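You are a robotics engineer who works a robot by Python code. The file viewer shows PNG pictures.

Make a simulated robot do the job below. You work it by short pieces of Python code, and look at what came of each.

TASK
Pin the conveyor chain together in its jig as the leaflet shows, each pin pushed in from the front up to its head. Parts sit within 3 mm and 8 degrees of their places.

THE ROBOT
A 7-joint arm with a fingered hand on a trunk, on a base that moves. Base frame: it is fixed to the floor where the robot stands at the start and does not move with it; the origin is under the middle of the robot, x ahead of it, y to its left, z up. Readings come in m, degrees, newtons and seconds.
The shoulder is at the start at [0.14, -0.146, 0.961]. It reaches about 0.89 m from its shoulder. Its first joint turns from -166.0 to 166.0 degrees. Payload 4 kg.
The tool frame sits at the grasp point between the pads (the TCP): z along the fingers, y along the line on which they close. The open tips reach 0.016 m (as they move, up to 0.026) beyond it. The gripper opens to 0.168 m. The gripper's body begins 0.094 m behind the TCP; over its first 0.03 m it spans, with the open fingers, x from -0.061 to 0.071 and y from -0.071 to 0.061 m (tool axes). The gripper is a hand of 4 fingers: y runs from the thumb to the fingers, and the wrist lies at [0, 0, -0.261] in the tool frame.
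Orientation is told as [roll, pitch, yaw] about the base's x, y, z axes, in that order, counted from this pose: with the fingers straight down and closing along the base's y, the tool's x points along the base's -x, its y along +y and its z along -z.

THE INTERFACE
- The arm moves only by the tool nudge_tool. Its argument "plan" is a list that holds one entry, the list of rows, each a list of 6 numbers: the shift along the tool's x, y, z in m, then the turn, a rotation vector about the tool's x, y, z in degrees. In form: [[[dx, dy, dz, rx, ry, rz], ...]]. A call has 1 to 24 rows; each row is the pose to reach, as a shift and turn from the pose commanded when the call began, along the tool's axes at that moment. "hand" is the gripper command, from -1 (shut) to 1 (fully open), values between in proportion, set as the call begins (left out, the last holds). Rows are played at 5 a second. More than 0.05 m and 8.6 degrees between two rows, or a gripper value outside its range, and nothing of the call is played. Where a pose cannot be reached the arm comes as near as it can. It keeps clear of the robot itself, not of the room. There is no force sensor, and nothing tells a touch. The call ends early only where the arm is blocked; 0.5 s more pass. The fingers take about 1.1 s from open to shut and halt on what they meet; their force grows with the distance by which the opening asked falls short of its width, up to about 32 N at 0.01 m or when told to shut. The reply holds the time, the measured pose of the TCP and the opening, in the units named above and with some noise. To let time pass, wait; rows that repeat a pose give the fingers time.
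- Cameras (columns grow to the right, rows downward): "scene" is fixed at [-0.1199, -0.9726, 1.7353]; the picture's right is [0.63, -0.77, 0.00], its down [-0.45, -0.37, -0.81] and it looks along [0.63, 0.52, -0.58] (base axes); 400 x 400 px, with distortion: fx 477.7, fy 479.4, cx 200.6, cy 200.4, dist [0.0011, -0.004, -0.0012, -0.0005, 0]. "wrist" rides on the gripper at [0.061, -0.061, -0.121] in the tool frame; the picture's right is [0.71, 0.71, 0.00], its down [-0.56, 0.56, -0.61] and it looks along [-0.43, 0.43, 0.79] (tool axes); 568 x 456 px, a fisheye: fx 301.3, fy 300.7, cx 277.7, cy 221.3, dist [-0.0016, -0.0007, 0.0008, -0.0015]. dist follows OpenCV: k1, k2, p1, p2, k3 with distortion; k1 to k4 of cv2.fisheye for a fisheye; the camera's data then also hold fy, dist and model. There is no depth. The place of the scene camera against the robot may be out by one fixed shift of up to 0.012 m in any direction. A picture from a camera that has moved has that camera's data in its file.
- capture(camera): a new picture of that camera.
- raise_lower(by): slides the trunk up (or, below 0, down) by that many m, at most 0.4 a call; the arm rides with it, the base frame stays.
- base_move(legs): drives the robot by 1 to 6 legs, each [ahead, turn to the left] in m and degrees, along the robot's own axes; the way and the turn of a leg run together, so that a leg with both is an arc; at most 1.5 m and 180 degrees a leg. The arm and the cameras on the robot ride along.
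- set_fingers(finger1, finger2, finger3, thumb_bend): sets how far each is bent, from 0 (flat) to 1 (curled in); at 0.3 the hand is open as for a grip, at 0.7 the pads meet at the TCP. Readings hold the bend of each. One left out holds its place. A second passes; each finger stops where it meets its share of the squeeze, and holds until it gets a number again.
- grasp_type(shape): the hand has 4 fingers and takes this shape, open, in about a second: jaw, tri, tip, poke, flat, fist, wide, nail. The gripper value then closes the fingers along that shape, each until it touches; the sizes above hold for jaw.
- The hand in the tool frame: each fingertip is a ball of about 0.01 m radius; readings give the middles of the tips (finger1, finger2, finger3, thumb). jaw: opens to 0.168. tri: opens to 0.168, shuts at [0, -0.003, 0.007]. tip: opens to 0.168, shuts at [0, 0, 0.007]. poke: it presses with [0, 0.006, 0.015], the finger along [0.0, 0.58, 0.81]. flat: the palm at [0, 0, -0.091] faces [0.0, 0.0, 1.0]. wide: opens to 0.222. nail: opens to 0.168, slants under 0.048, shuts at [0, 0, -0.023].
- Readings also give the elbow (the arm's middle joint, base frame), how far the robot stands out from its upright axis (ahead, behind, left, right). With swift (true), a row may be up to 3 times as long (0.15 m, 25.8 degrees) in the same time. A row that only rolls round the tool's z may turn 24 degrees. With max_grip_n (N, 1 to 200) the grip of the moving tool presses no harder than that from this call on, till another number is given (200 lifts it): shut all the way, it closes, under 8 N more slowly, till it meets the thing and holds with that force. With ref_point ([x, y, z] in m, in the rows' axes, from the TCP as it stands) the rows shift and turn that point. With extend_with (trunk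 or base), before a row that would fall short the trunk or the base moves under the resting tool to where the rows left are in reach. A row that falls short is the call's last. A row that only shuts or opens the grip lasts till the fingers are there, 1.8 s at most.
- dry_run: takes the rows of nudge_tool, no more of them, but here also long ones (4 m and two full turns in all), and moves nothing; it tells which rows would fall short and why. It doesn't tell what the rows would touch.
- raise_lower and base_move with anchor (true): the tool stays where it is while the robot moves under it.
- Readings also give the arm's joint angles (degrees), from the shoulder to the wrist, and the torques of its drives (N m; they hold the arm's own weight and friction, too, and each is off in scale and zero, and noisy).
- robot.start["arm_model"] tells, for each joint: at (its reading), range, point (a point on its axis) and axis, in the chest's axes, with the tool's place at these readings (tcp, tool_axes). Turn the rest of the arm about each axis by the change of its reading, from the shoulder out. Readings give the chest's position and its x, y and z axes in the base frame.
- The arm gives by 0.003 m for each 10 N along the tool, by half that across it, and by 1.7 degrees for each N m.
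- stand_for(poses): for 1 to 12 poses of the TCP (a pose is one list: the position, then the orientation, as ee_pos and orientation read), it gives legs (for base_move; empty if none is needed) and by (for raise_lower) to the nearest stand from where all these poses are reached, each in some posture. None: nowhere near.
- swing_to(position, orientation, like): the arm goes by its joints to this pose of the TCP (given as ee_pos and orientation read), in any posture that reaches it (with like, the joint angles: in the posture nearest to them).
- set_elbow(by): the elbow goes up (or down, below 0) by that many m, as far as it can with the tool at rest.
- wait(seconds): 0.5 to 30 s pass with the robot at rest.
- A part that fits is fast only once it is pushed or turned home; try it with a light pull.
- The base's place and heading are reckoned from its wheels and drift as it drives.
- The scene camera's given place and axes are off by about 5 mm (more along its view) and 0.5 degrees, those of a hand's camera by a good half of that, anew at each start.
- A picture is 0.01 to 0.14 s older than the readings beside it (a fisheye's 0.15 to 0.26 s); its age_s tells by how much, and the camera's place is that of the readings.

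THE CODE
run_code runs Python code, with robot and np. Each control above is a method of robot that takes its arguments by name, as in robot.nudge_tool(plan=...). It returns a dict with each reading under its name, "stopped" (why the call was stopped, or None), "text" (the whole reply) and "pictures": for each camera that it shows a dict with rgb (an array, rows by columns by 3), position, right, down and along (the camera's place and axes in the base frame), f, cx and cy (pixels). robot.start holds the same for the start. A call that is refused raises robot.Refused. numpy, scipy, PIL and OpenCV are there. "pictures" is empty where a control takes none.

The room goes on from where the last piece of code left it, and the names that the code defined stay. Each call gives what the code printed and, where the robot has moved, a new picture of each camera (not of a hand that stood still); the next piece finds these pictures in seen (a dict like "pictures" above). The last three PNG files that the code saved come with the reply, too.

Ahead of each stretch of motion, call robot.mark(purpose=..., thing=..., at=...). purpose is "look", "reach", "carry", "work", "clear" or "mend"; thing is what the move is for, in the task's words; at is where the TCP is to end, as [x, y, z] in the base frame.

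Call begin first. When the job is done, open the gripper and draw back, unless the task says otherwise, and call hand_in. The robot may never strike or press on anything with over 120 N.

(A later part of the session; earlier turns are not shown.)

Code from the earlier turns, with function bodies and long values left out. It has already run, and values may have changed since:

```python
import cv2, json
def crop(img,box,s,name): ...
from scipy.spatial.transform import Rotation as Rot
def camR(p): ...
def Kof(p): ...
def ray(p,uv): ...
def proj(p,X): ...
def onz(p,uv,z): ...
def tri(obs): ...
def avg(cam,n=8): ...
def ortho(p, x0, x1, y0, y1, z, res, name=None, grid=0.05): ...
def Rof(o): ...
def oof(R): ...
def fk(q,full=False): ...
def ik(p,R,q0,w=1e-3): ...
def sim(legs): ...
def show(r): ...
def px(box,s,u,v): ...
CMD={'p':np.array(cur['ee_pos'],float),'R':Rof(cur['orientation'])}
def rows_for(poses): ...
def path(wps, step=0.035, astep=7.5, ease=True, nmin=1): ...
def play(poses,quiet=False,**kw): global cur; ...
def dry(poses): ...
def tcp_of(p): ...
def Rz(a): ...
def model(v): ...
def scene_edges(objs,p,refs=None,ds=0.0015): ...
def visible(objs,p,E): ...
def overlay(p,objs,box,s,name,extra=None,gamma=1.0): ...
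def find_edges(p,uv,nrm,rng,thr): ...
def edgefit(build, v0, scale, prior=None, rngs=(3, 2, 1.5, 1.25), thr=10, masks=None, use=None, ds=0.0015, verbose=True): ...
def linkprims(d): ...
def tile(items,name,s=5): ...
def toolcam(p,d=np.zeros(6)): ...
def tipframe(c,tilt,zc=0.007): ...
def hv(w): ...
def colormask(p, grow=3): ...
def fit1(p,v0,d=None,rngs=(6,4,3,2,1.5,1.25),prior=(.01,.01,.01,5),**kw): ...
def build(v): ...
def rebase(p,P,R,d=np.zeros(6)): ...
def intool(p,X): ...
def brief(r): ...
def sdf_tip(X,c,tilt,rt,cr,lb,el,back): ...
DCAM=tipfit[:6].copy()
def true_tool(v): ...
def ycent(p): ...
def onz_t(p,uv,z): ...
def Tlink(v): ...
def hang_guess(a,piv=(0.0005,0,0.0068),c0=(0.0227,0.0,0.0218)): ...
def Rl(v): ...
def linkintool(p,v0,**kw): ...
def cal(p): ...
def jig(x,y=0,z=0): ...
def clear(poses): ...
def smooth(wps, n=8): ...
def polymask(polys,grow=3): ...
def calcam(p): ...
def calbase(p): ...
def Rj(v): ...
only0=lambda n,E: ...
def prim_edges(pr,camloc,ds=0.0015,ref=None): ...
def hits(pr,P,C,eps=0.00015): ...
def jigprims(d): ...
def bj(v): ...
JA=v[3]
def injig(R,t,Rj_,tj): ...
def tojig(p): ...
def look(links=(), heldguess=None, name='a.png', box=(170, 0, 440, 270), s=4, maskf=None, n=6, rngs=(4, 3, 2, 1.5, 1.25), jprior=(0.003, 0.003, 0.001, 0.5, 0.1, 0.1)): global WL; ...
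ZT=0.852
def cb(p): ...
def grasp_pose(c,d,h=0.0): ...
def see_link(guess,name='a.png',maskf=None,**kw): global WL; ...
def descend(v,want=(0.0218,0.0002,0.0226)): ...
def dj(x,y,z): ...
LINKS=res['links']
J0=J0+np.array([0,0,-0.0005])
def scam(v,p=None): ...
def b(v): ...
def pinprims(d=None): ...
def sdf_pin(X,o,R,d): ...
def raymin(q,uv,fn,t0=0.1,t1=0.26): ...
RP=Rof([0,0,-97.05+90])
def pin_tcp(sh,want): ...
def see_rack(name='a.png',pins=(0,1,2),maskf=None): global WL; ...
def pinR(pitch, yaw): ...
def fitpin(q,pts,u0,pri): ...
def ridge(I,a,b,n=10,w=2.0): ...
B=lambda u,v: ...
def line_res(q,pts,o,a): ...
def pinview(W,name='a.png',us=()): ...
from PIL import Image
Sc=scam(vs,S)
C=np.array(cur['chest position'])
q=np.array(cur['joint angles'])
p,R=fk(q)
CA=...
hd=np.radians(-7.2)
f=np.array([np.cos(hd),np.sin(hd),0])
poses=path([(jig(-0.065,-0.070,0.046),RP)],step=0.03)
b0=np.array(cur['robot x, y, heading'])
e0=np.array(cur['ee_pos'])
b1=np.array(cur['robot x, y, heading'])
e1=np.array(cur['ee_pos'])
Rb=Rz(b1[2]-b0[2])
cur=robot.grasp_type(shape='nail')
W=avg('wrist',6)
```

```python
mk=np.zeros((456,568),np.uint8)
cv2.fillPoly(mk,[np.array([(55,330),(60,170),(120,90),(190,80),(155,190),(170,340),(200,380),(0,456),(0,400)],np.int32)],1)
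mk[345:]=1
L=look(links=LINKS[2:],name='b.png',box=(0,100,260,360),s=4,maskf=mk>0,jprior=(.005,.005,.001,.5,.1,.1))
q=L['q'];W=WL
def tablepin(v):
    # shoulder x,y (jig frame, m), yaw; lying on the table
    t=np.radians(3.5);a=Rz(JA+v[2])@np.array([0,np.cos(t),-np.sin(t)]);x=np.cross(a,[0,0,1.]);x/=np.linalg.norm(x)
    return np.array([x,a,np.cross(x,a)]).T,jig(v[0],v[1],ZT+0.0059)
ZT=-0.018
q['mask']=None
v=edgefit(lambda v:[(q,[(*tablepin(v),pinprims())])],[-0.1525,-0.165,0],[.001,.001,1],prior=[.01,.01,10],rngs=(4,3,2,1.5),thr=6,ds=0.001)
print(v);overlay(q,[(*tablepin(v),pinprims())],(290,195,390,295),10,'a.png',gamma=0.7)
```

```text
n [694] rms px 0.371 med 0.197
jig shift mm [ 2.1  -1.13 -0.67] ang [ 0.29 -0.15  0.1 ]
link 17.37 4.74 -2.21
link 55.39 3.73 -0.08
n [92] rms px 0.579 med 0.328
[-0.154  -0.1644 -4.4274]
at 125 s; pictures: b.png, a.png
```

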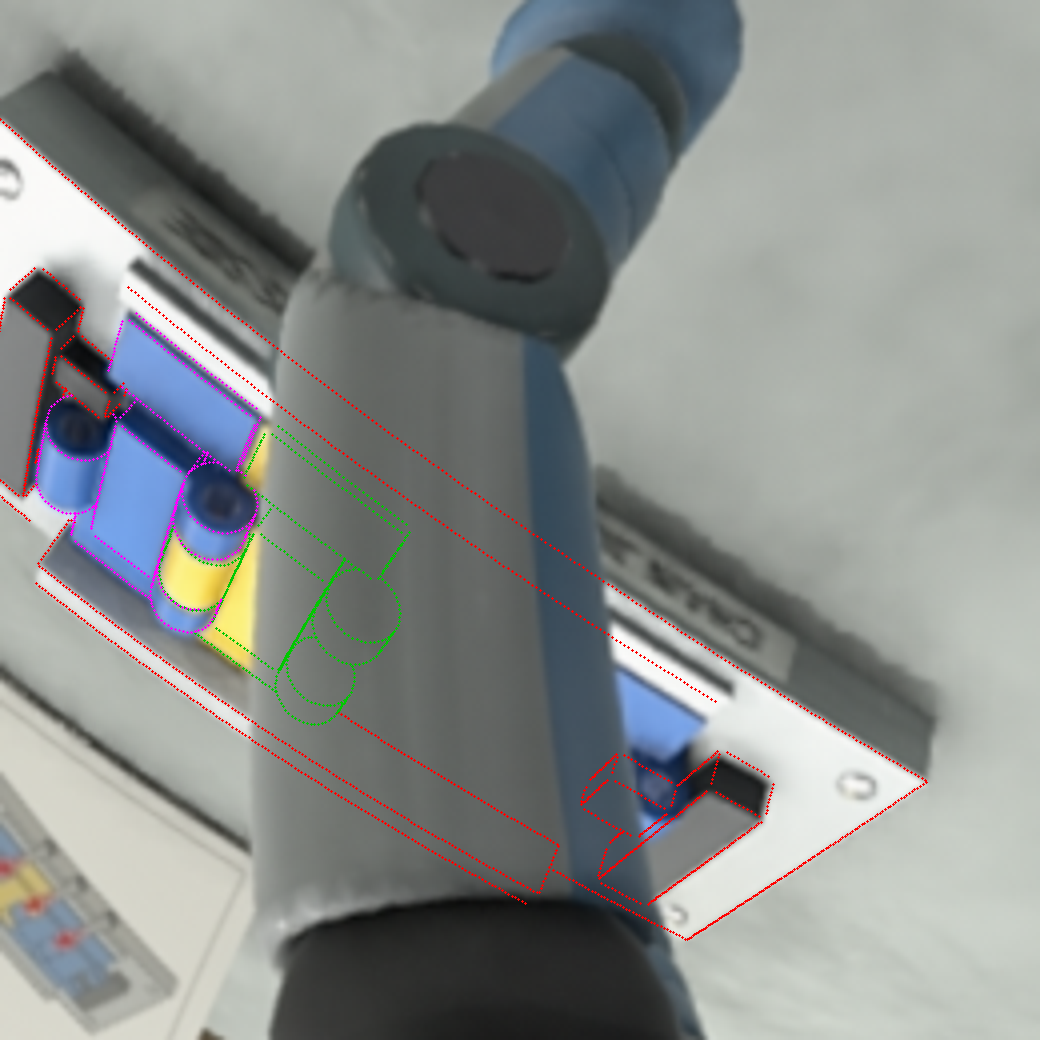

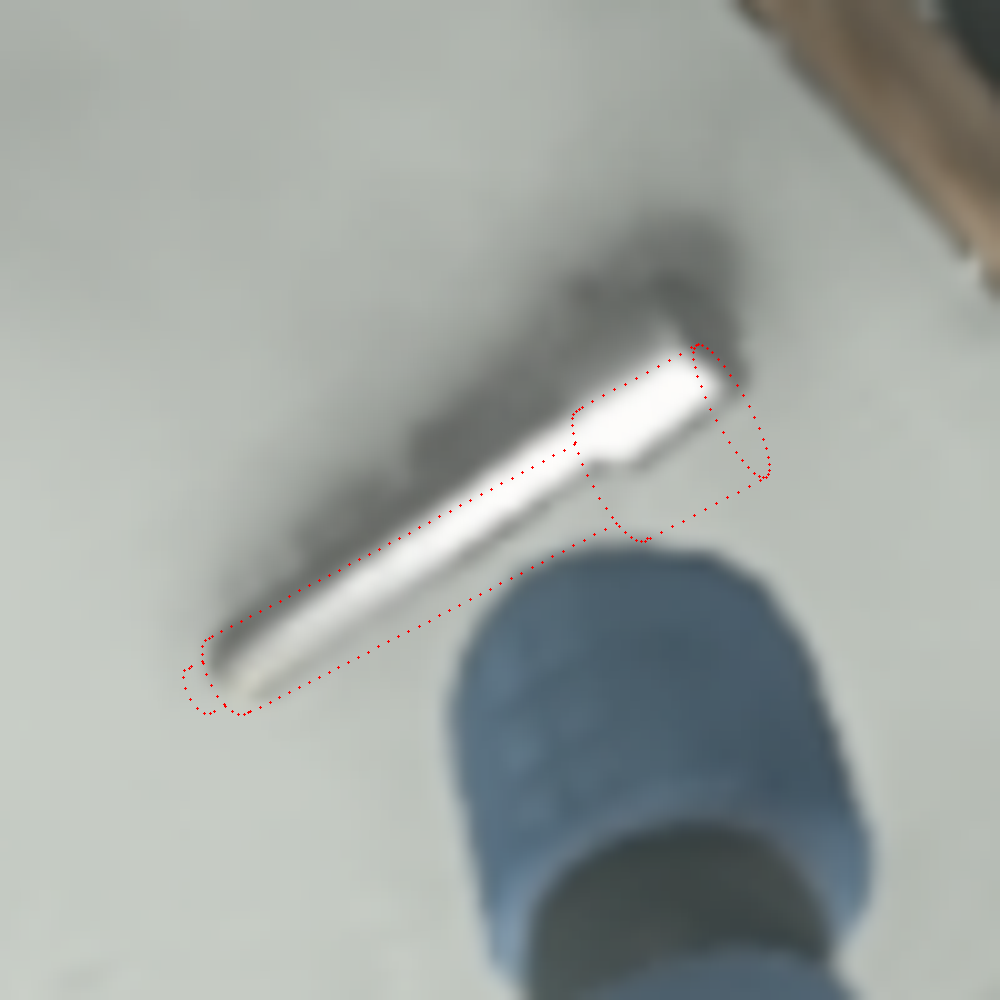

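```python
box=(290,195,390,295)
A=tojig(onz(q,px(box,10,228,678),J0[2]+ZT+0.0036)[0]);B=tojig(onz(q,px(box,10,702,337),J0[2]+ZT+0.0066)[0]);print(A*1e3,B*1e3,np.linalg.norm(A-B)*1e3,np.degrees(np.arctan2(-(A-B)[0],(A-B)[1])))
d=(A-B)/np.linalg.norm(A-B);sh=(A+B)/2-d*(0.0524/2-0.0113);yaw=np.degrees(np.arctan2(-d[0],d[1]));print(sh*1e3,yaw)
RD=Rz(JA+yaw+90)@Rz(7.05)@RP;print(oof(RD))
g=sh+d*0.012
poses=path(smooth([(jig(-0.11,-0.16,0.04),RP),(jig(g[0],g[1],0.016),RD)]),step=0.025);poses+=[poses[-1]]*2
dry(poses+[(jig(g[0],g[1],-0.03),RD)])
```

```text
[-151.266  -126.4699  -14.4   ] [-146.8807 -178.2104  -11.4   ] 52.012584572605434 4.84453840227362
[-147.8171 -167.1622  -12.0406] 4.84453840227362
[ 0.      0.     -2.4955]
every row is in reach
fingertips at the last pose, as now bent (base frame): [[0.396, -0.159, 0.853], [0.524, -0.075, 0.832], [0.644, -0.169, 0.854], [0.516, -0.254, 0.833]]
at 125 s; pictures: scene, wrist
```

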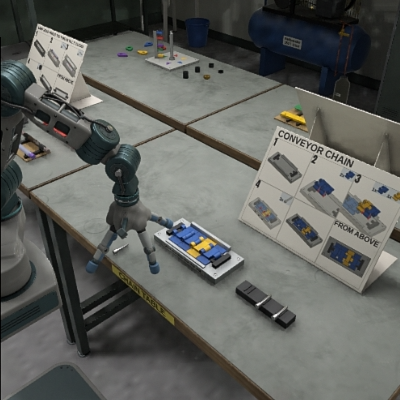

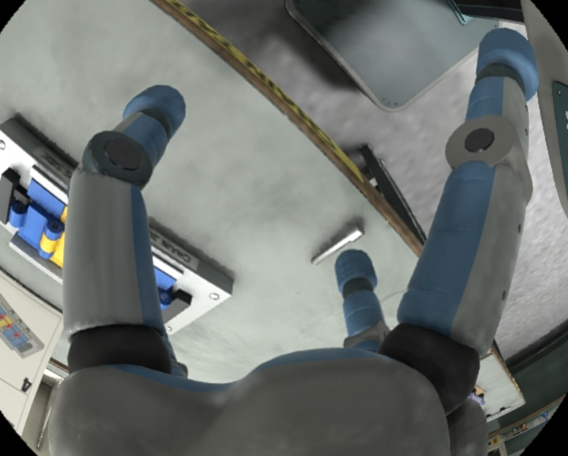

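```python
play(poses,hand=hv(0.022),max_grip_n=200,quiet=True);brief(cur);print(cur['bend'],cur['fingertips'],cur['ee_pos'],CMD['p'])
W=avg('wrist',8);q=rebase(W,CMD['p'],CMD['R'],DCAM)
v=[sh[0],sh[1],yaw]
overlay(q,[(*tablepin(v),pinprims())],(190,130,370,310),6,'a.png',gamma=0.7)
S=avg('scene',8);crop(S['rgb'],(75,190,165,280),10,'b.png')
```

```text
z 0.8881 cmd 0.8857 tau [-9.31, -4.32, 0.02, 0.05] tips [0.0009, 0.0321, -0.0214] [-0.0001, -0.0284, -0.0227] w 0.0438
[0.04, 0.64, 0.05, 0.45] [[0.1239, 0.0, -0.0122], [0.0009, 0.0321, -0.0214], [-0.1241, 0.0, -0.0126], [-0.0001, -0.0284, -0.0227]] [0.5197, -0.1643, 0.8881] [ 0.5179 -0.1657  0.8857]
at 127 s; pictures: scene, wrist, a.png, b.png
```

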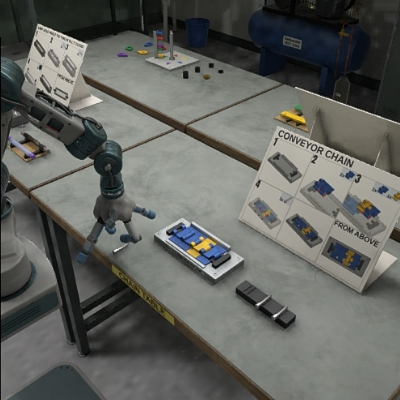

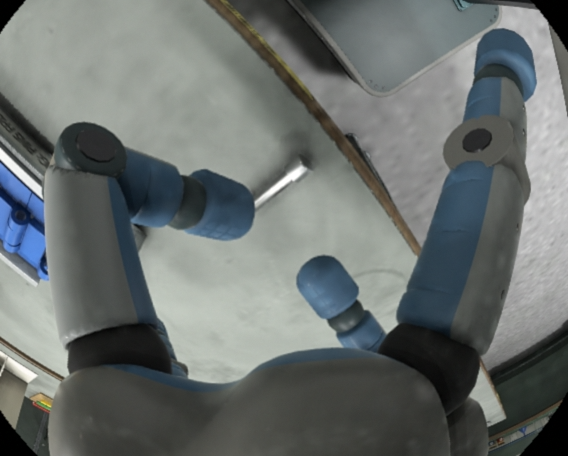

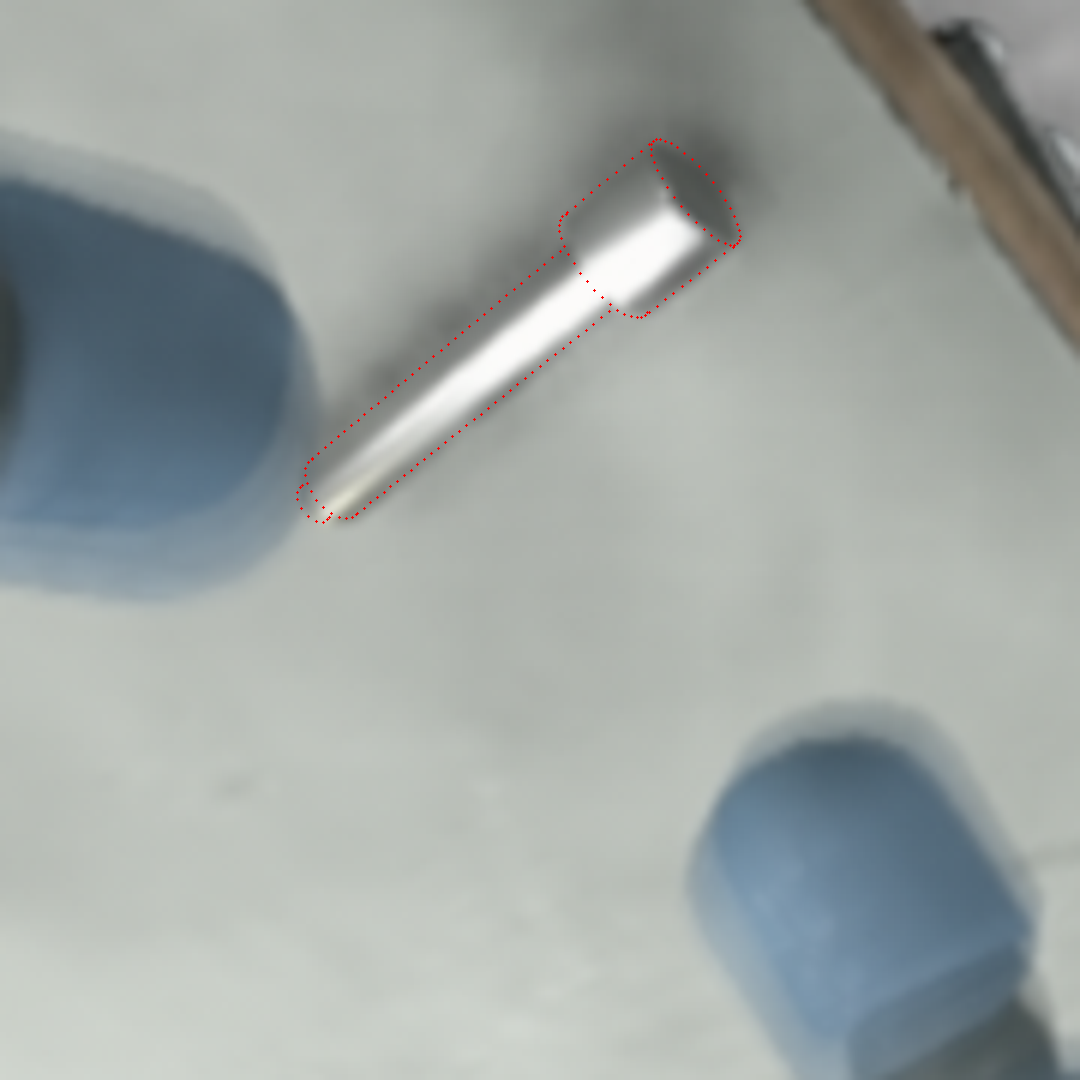

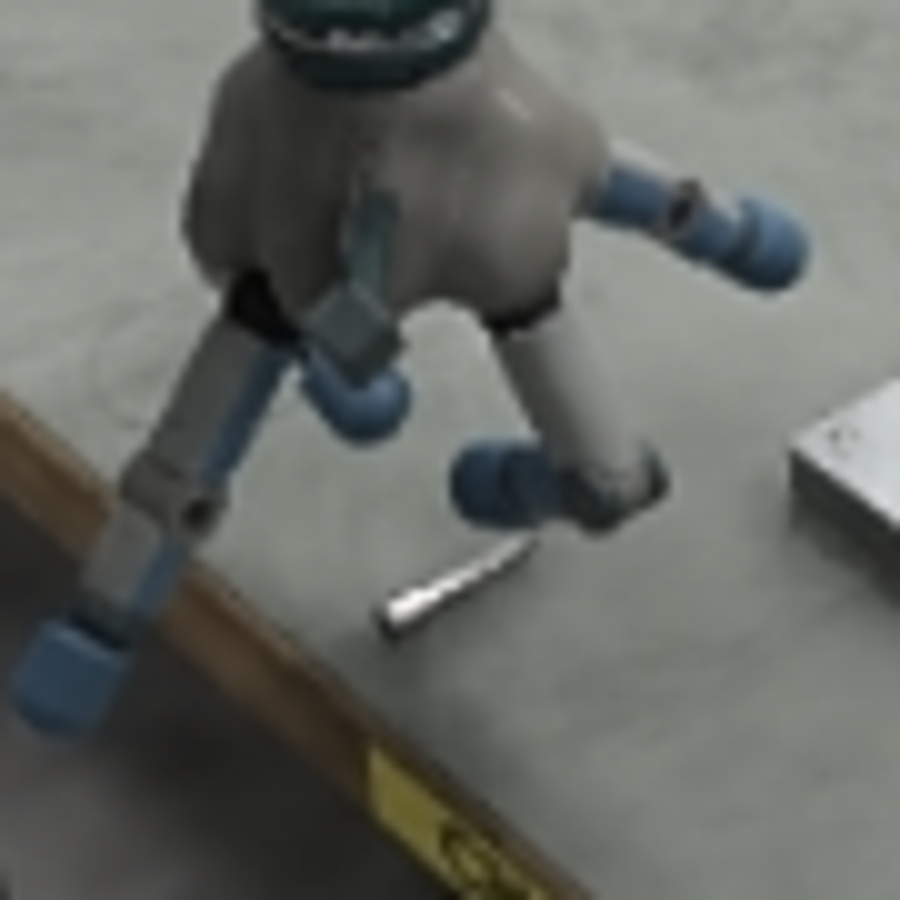

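```python
r=robot.capture(camera='wrist');print({k:v for k,v in r.items() if k!='pictures'})
W=avg('wrist',8);q=rebase(W,CMD['p'],CMD['R'],DCAM)
overlay(q,[(*tablepin(v),pinprims())],(170,130,390,350),5,'a.png',gamma=0.6)
S=avg('scene',12);crop(S['rgb'],(75,190,165,280),10,'b.png')
dry([(CMD['p'],CMD['R'])])
```

```text
{'stopped': None, 'text': 'taken', 'taken': ''}
every row is in reach
fingertips at the last pose, as now bent (base frame): [[0.396, -0.158, 0.899], [0.521, -0.14, 0.91], [0.644, -0.169, 0.9], [0.519, -0.186, 0.911]]
at 127 s; pictures: scene, wrist, a.png, b.png
```

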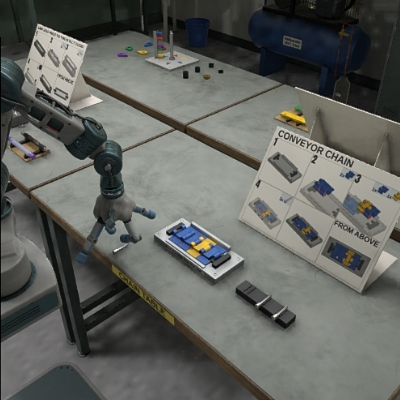

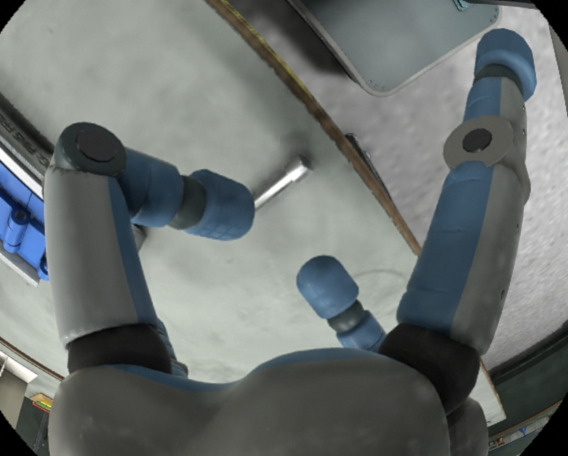

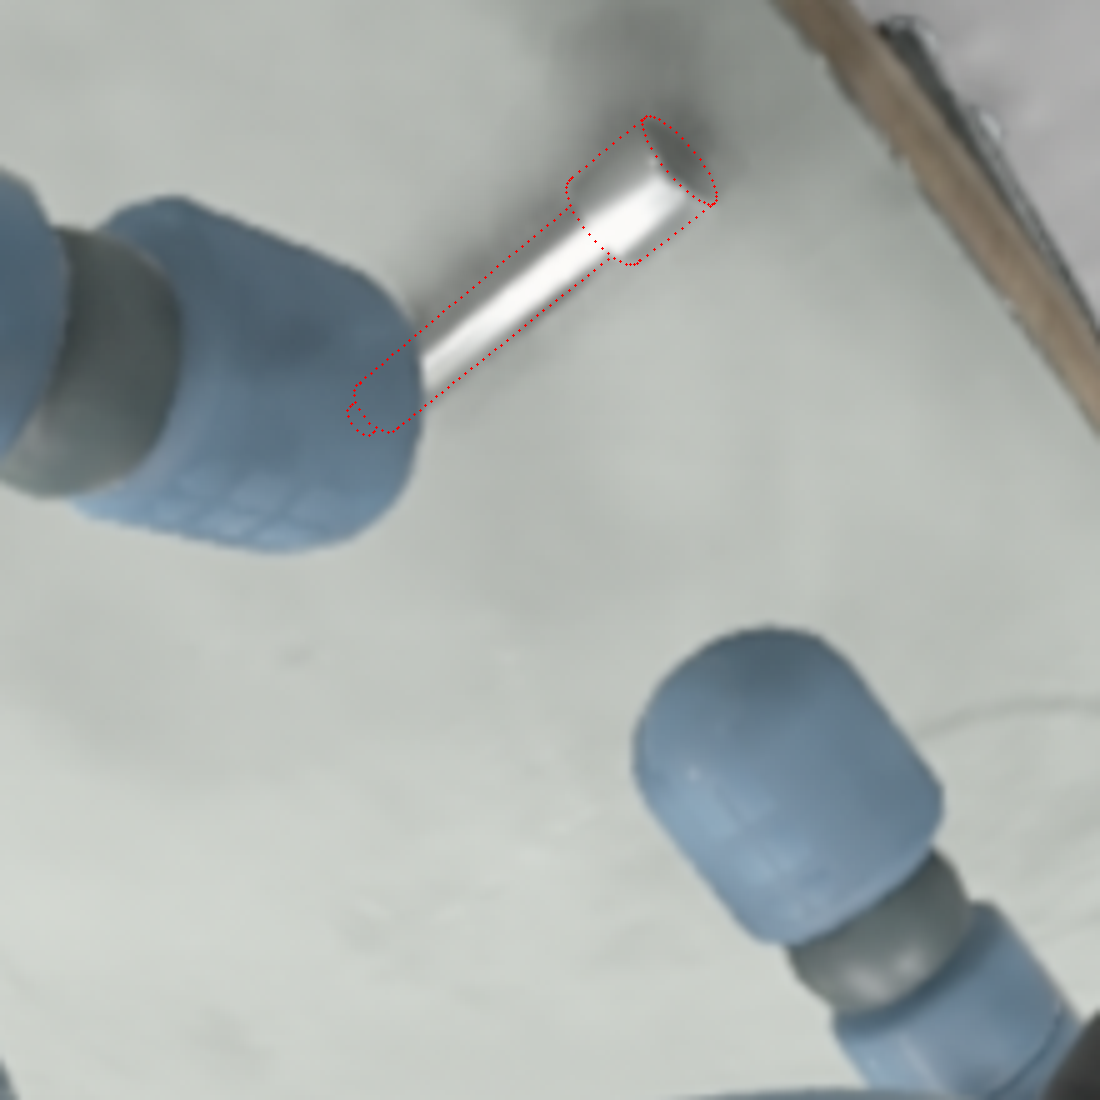

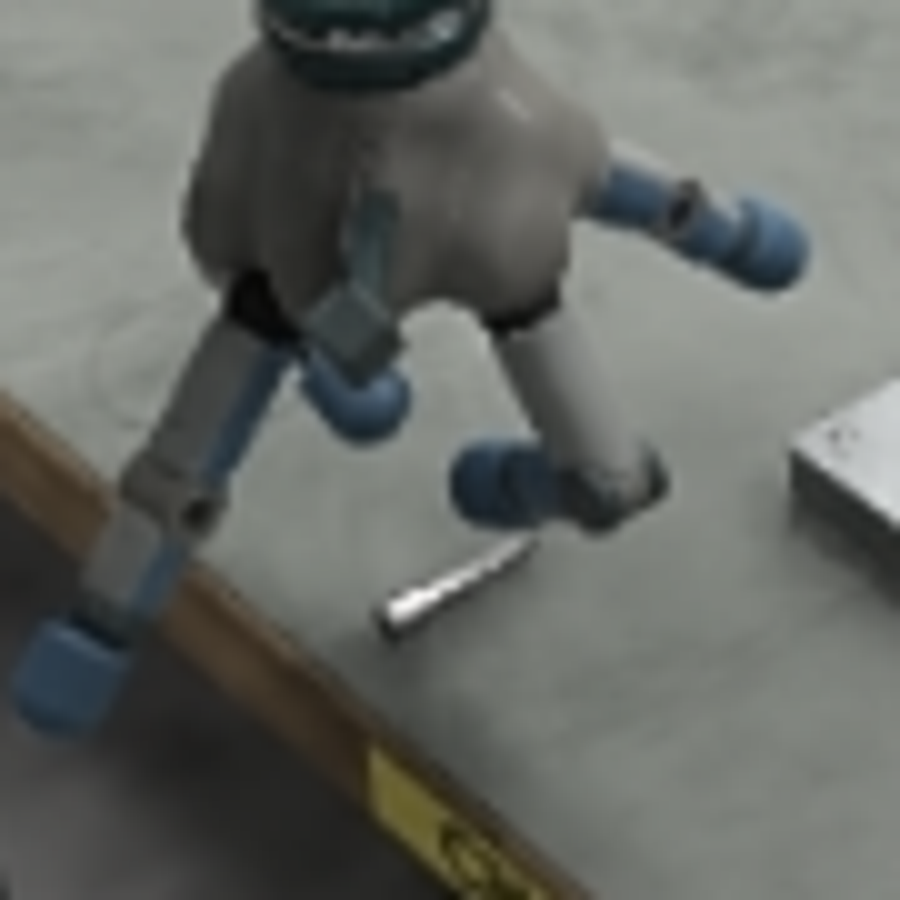

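```python
Ry=lambda a:Rot.from_rotvec([0,np.radians(a),0]).as_matrix()
RT=RD@Ry(-4)
NM=np.array([0,0.0008,-0.023])
g=sh+d*0.011
def nail_tcp(P,R): return P-R@NM
p=nail_tcp(jig(g[0],g[1],ZT+0.0135),RT)
poses=path([(p,RT)],step=0.016);poses+=[poses[-1]]*2
play(poses,quiet=True);brief(cur);print(cur['bend'],cur['fingertips'],cur['ee_pos'],CMD['p'],cur['orientation'],oof(RT))
W=avg('wrist',8);q=rebase(W,CMD['p'],CMD['R'],DCAM)
overlay(q,[(*tablepin(v),pinprims())],(190,170,370,350),6,'a.png',gamma=0.7)
S=avg('scene',8);crop(S['rgb'],(75,190,165,280),10,'b.png')
```

```text
z 0.8436 cmd 0.8423 tau [-10.05, -3.42, 0.04, -0.07] tips [-0.0002, 0.0196, -0.0233] [0.0002, -0.0203, -0.0238] w 0.0223
[0.05, 0.72, 0.04, 0.49] [[0.1239, 0.0, -0.0122], [-0.0002, 0.0196, -0.0233], [-0.1241, 0.0, -0.0126], [0.0002, -0.0203, -0.0238]] [0.5203, -0.1656, 0.8436] [ 0.5184 -0.1665  0.8423] [0.2, -3.9, -2.4] [ 0.     -4.     -2.4955]
at 129 s; pictures: scene, wrist, a.png, b.png
```

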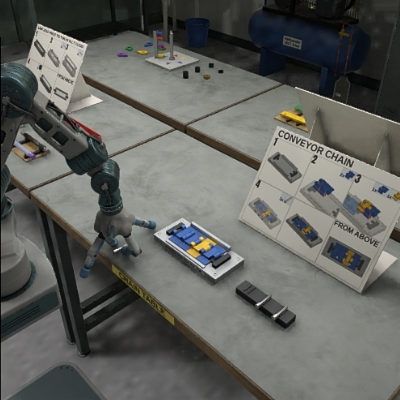

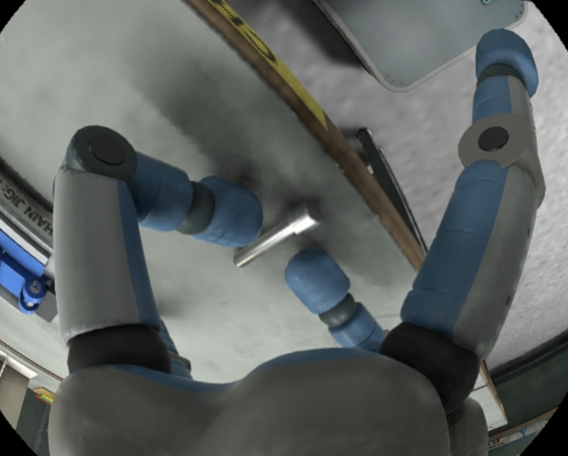

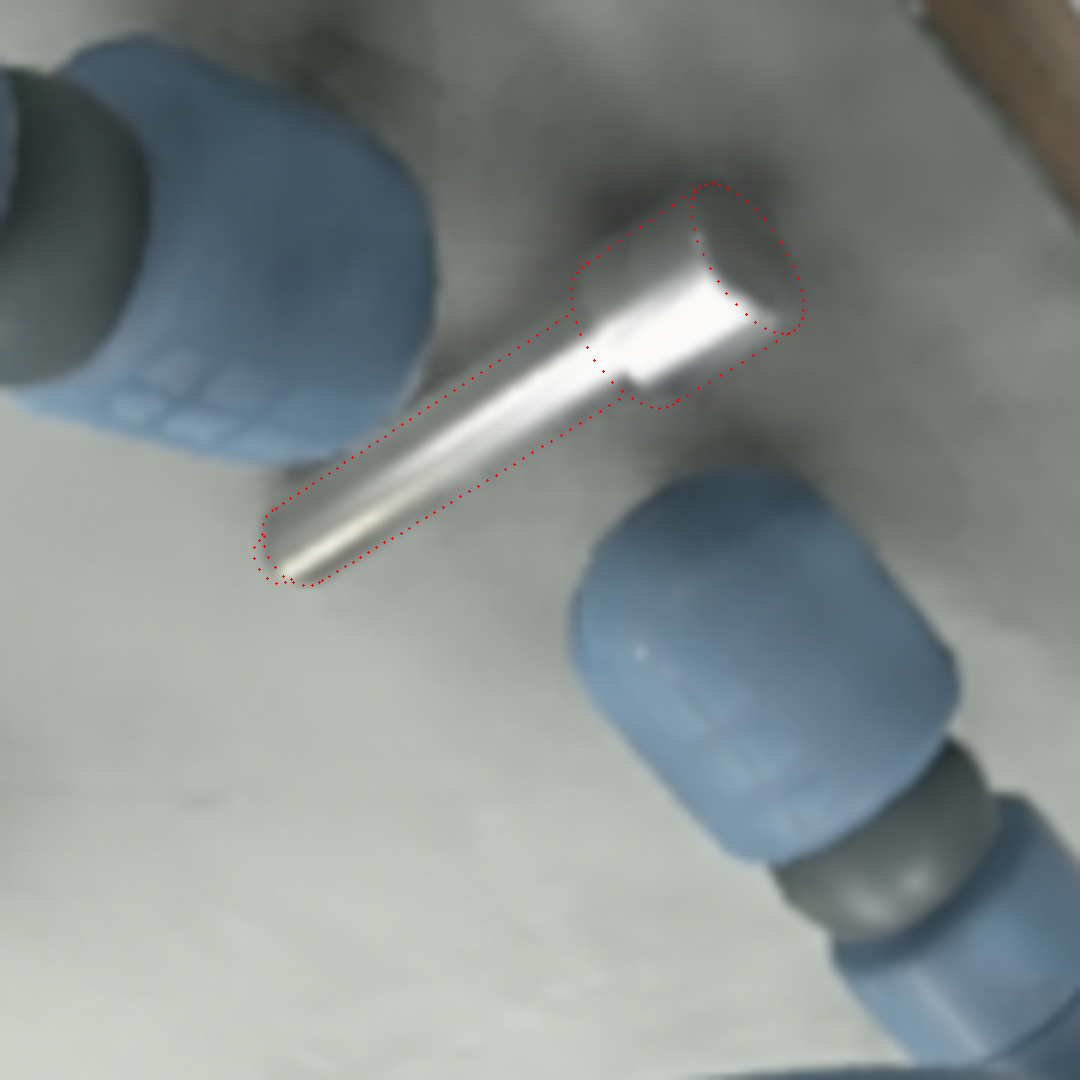

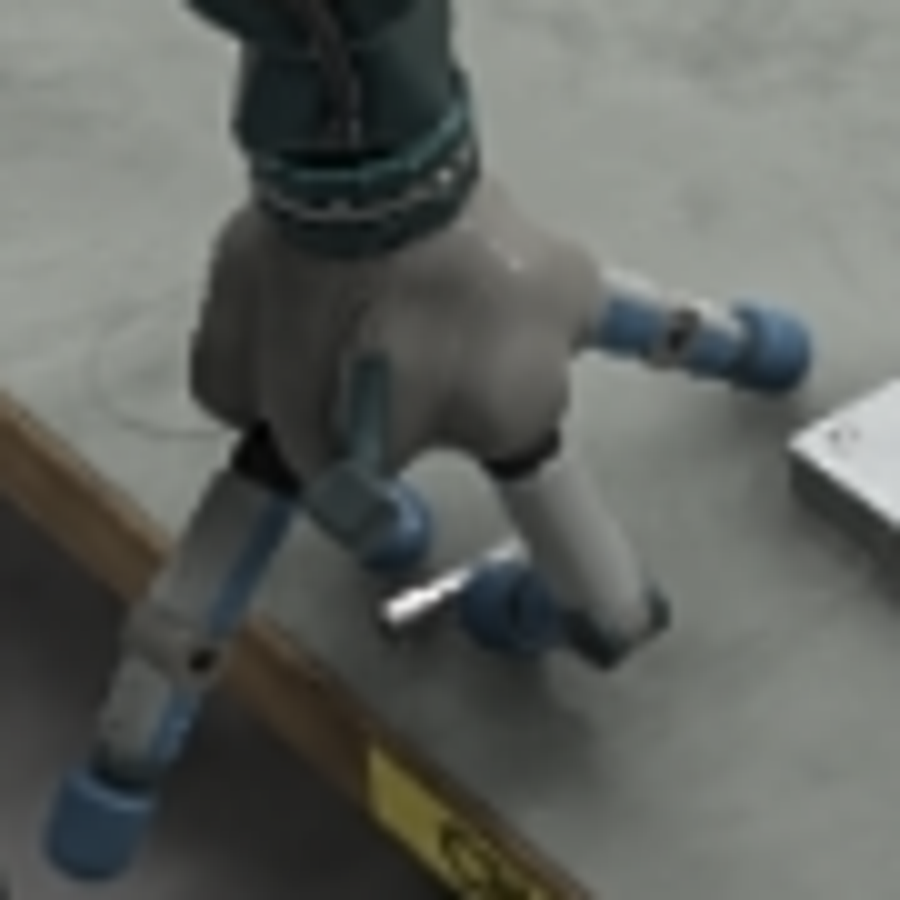

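```python
NM=np.array([0,-0.0002,-0.0235])
p=nail_tcp(jig(g[0],g[1],ZT+0.008),RT)
play([(p,RT)]*2,quiet=True);brief(cur);print(cur['bend'],cur['fingertips'],cur['ee_pos'],CMD['p'],cur['orientation'],oof(RT))
W=avg('wrist',8);q=rebase(W,CMD['p'],CMD['R'],DCAM)
overlay(q,[(*tablepin(v),pinprims())],(190,170,370,350),6,'a.png',gamma=0.7)
```

```text
z 0.8368 cmd 0.8363 tau [-9.78, -2.96, 0.01, -0.05] tips [-0.0002, 0.0196, -0.0233] [0.0002, -0.0203, -0.0238] w 0.0222
[0.05, 0.72, 0.04, 0.49] [[0.1239, 0.0, -0.0122], [-0.0002, 0.0196, -0.0233], [-0.1241, 0.0, -0.0126], [0.0002, -0.0203, -0.0238]] [0.5212, -0.164, 0.8368] [ 0.5185 -0.1655  0.8363] [0.1, -3.9, -2.5] [ 0.     -4.     -2.4955]
at 129 s; pictures: scene, wrist, a.png
```

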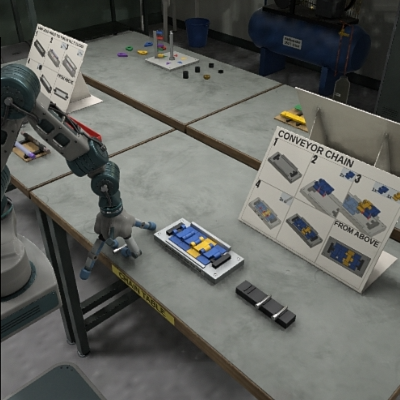

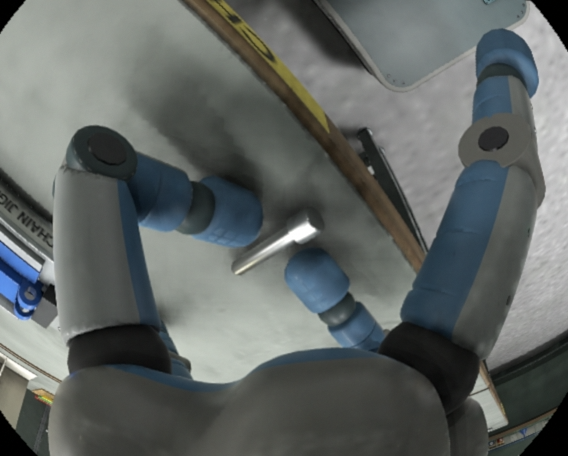

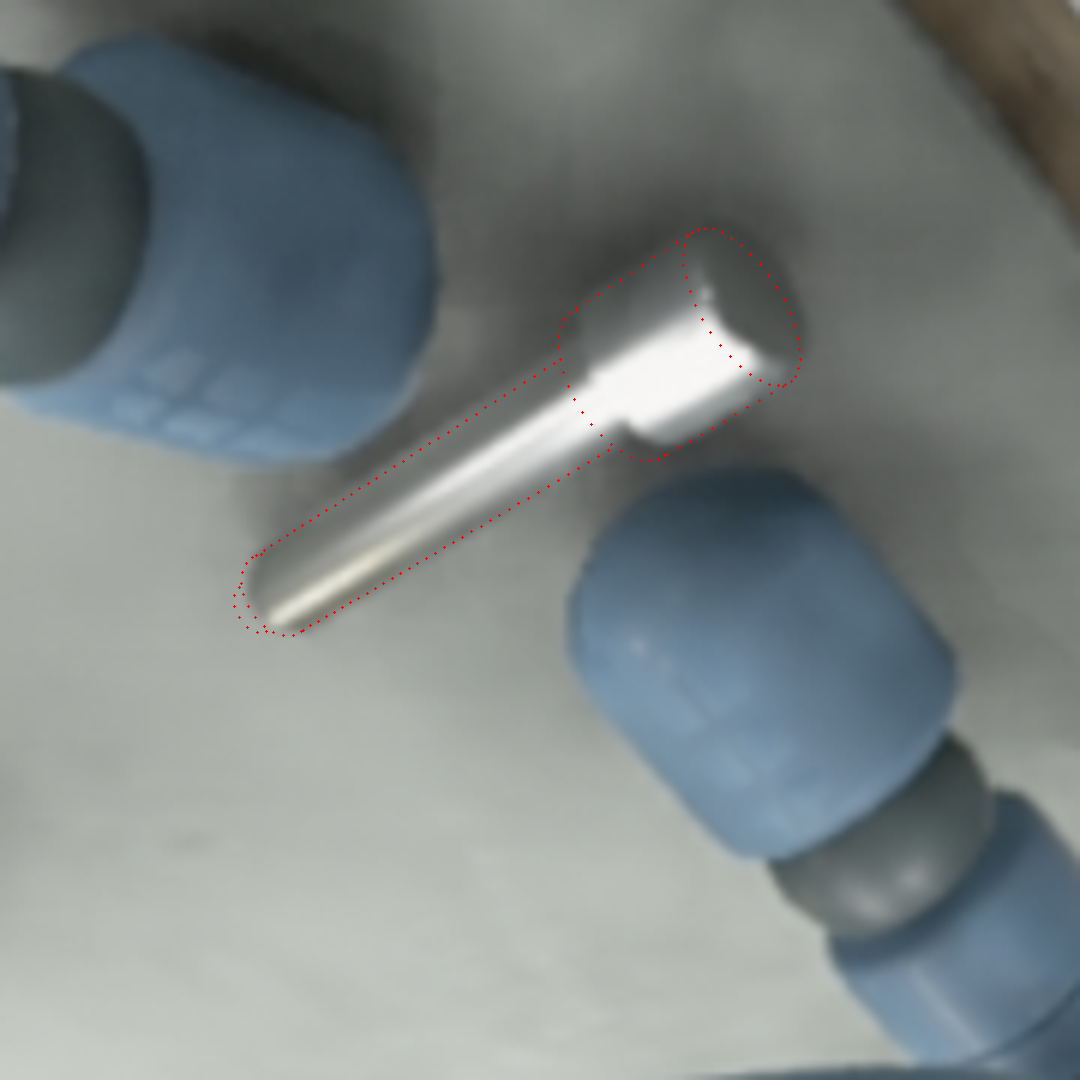

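```python
p=nail_tcp(jig(g[0],g[1],ZT+0.004),RT)
play([(p,RT)]*2,quiet=True);brief(cur);print(cur['bend'],cur['fingertips'],cur['ee_pos'],CMD['p'],cur['orientation'],oof(RT))
W=avg('wrist',8);q=rebase(W,CMD['p'],CMD['R'],DCAM)
overlay(q,[(*tablepin(v),pinprims())],(190,170,370,350),6,'a.png',gamma=0.7)
```

```text
z 0.8363 cmd 0.8323 tau [-7.78, -2.09, 0.1, -0.04] tips [0.0004, 0.0195, -0.0239] [0.0002, -0.0203, -0.0238] w 0.0231
[0.05, 0.73, 0.02, 0.49] [[0.1239, 0.0, -0.0122], [0.0004, 0.0195, -0.0239], [-0.125, -0.0006, -0.0137], [0.0002, -0.0203, -0.0238]] [0.5213, -0.1634, 0.8363] [ 0.5185 -0.1655  0.8323] [-0.1, -4.2, -2.5] [ 0.     -4.     -2.4955]
at 130 s; pictures: scene, wrist, a.png
```

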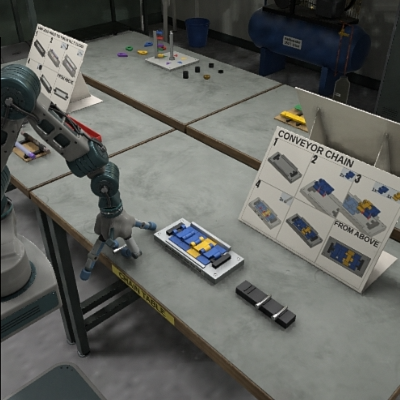

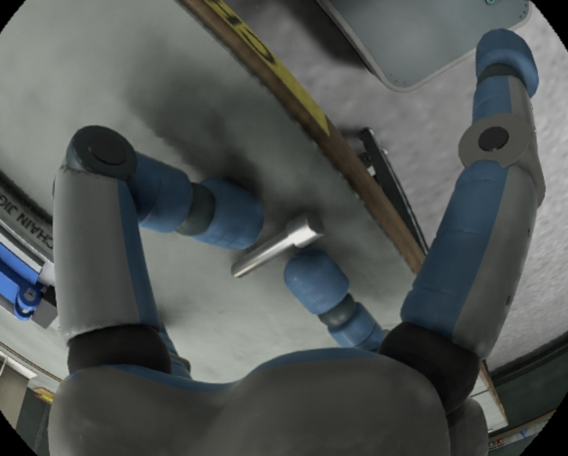

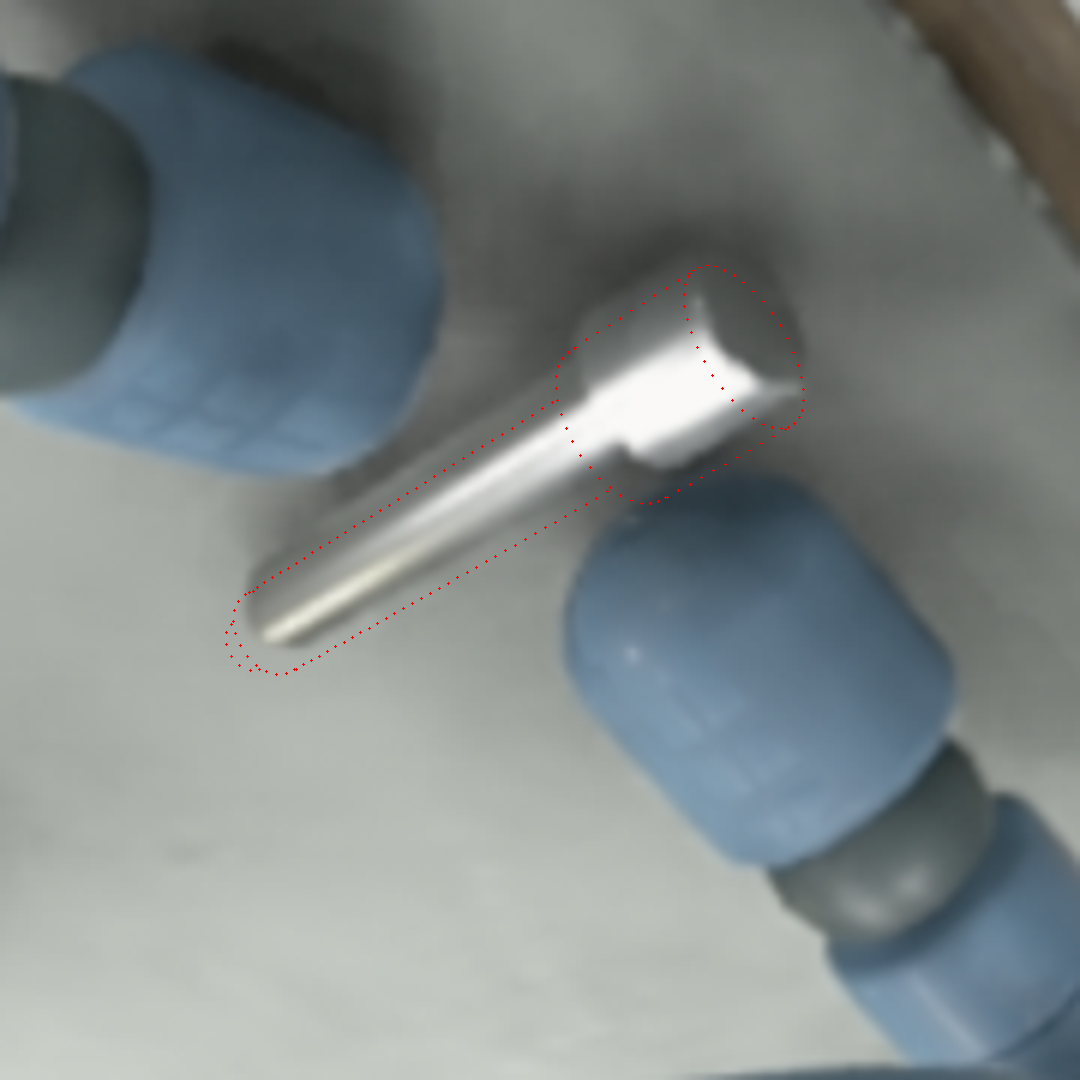

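```python
play([(p,RT)]*2,hand=-1,max_grip_n=5,quiet=True);brief(cur);print(cur['bend'],cur['fingertips'],cur['ee_pos'],CMD['p'],cur['orientation'],cur['clock'])
W=avg('wrist',8);q=rebase(W,CMD['p']+[0,0,0.003],CMD['R'],DCAM)
overlay(q,[(*tablepin(v),pinprims())],(190,170,370,350),6,'a.png',gamma=0.7)
```

```text
z 0.8361 cmd 0.8323 tau [-7.68, -1.84, -0.05, 0.25] tips [0.0003, 0.0113, -0.0236] [0.0003, -0.0109, -0.0241] w 0.0049
[0.05, 0.77, 0.02, 0.57] [[0.1239, 0.0, -0.0122], [0.0003, 0.0113, -0.0236], [-0.1249, 0.0003, -0.0129], [0.0003, -0.0109, -0.0241]] [0.5216, -0.1637, 0.8361] [ 0.5185 -0.1655  0.8323] [-0.1, -4.3, -2.4] 131.1
at 131 s; pictures: scene, wrist, a.png
```

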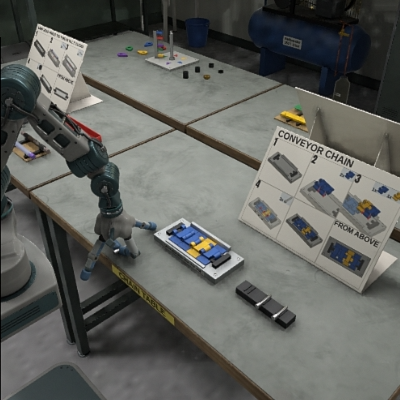

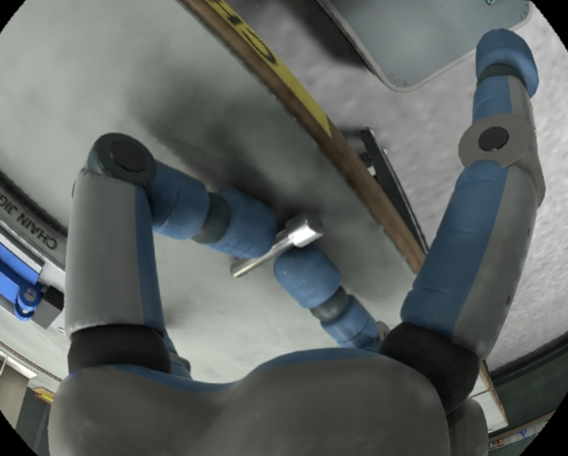

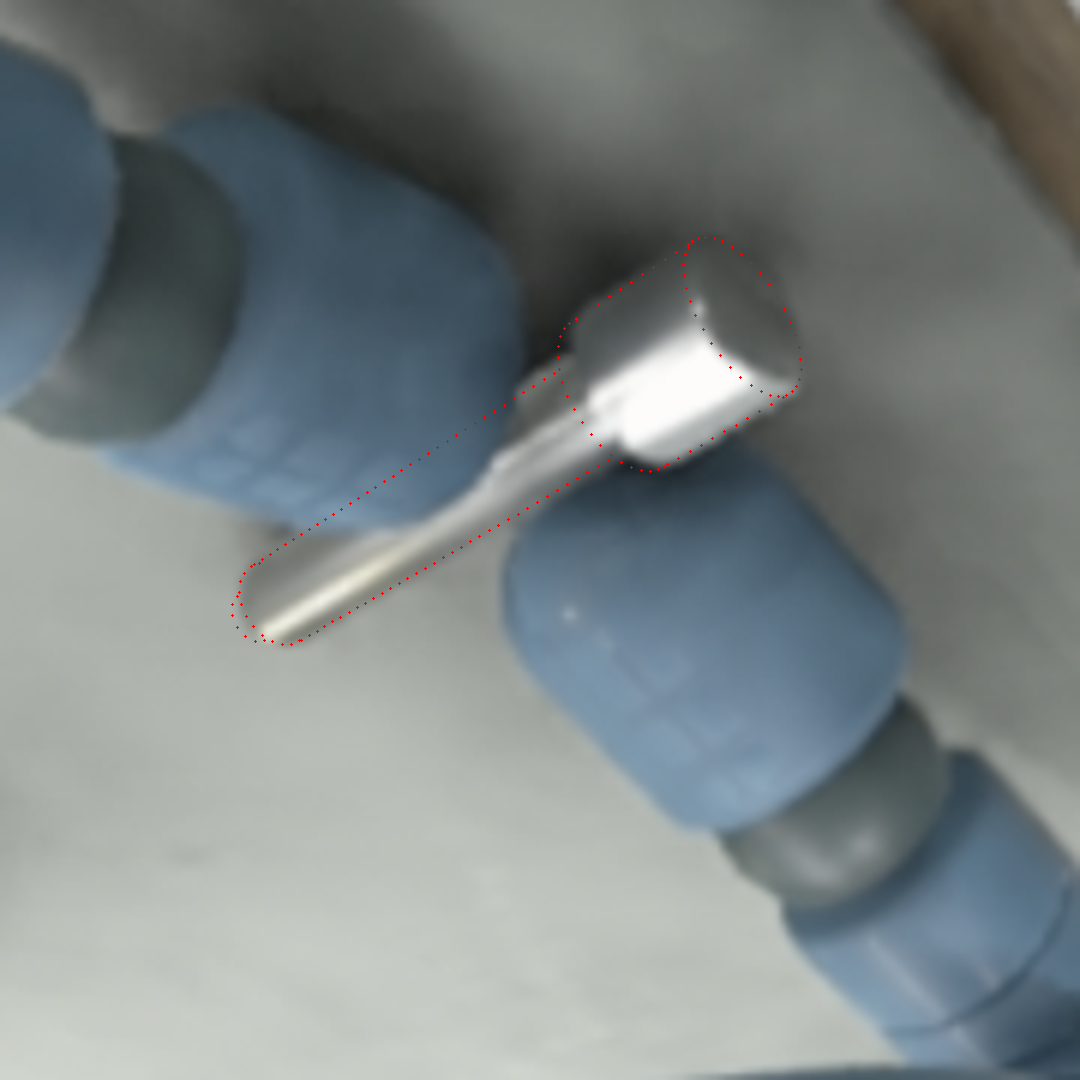

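```python
W0=W
Rp,tp=tablepin(v);Pc=CMD['p']+[0,0,0.003];shT=RT.T@(tp-Pc)*1e3;aT=RT.T@Rp[:,1]
PU=np.r_[shT,np.degrees(np.arcsin(-aT[2])),np.degrees(np.arctan2(aT[1],-aT[0]))];print(PU)
p0=CMD['p'].copy()
poses=[(p0+[0,0,z],RT) for z in (0.006,0.014,0.022,0.030,0.036,0.036)]
play(poses,quiet=True);brief(cur);print(cur['bend'],cur['fingertips'],cur['ee_pos'],CMD['p'],cur['orientation'],cur['clock'])
def pinview2(W,name='a.png',us=(),box=(215,190,345,300),s=8):
    q=toolcam(W,DCAM);overlay(q,[(pinR(u[3],u[4]),np.array(u[:3])*1e-3,pinprims()) for u in us],box,s,name,gamma=0.7)
W=avg('wrist',6);pinview2(W0,'a.png',[PU]);pinview2(W,'b.png',[PU])
```

```text
[ 11.0317  -0.2    -23.1687  -7.5     -0.    ]
z 0.8695 cmd 0.8683 tau [-8.94, -3.96, -0.03, -0.06] tips [0.0001, 0.0078, -0.0245] [-0.0002, -0.0072, -0.0232] w 0.0003
[0.12, 0.78, 0.12, 0.6] [[0.1155, 0.0003, -0.0059], [0.0001, 0.0078, -0.0245], [-0.1154, 0.0003, -0.0064], [-0.0002, -0.0072, -0.0232]] [0.522, -0.1622, 0.8695] [ 0.5185 -0.1655  0.8683] [0.1, -3.9, -2.6] 132.8
at 133 s; pictures: scene, wrist, a.png, b.png
```

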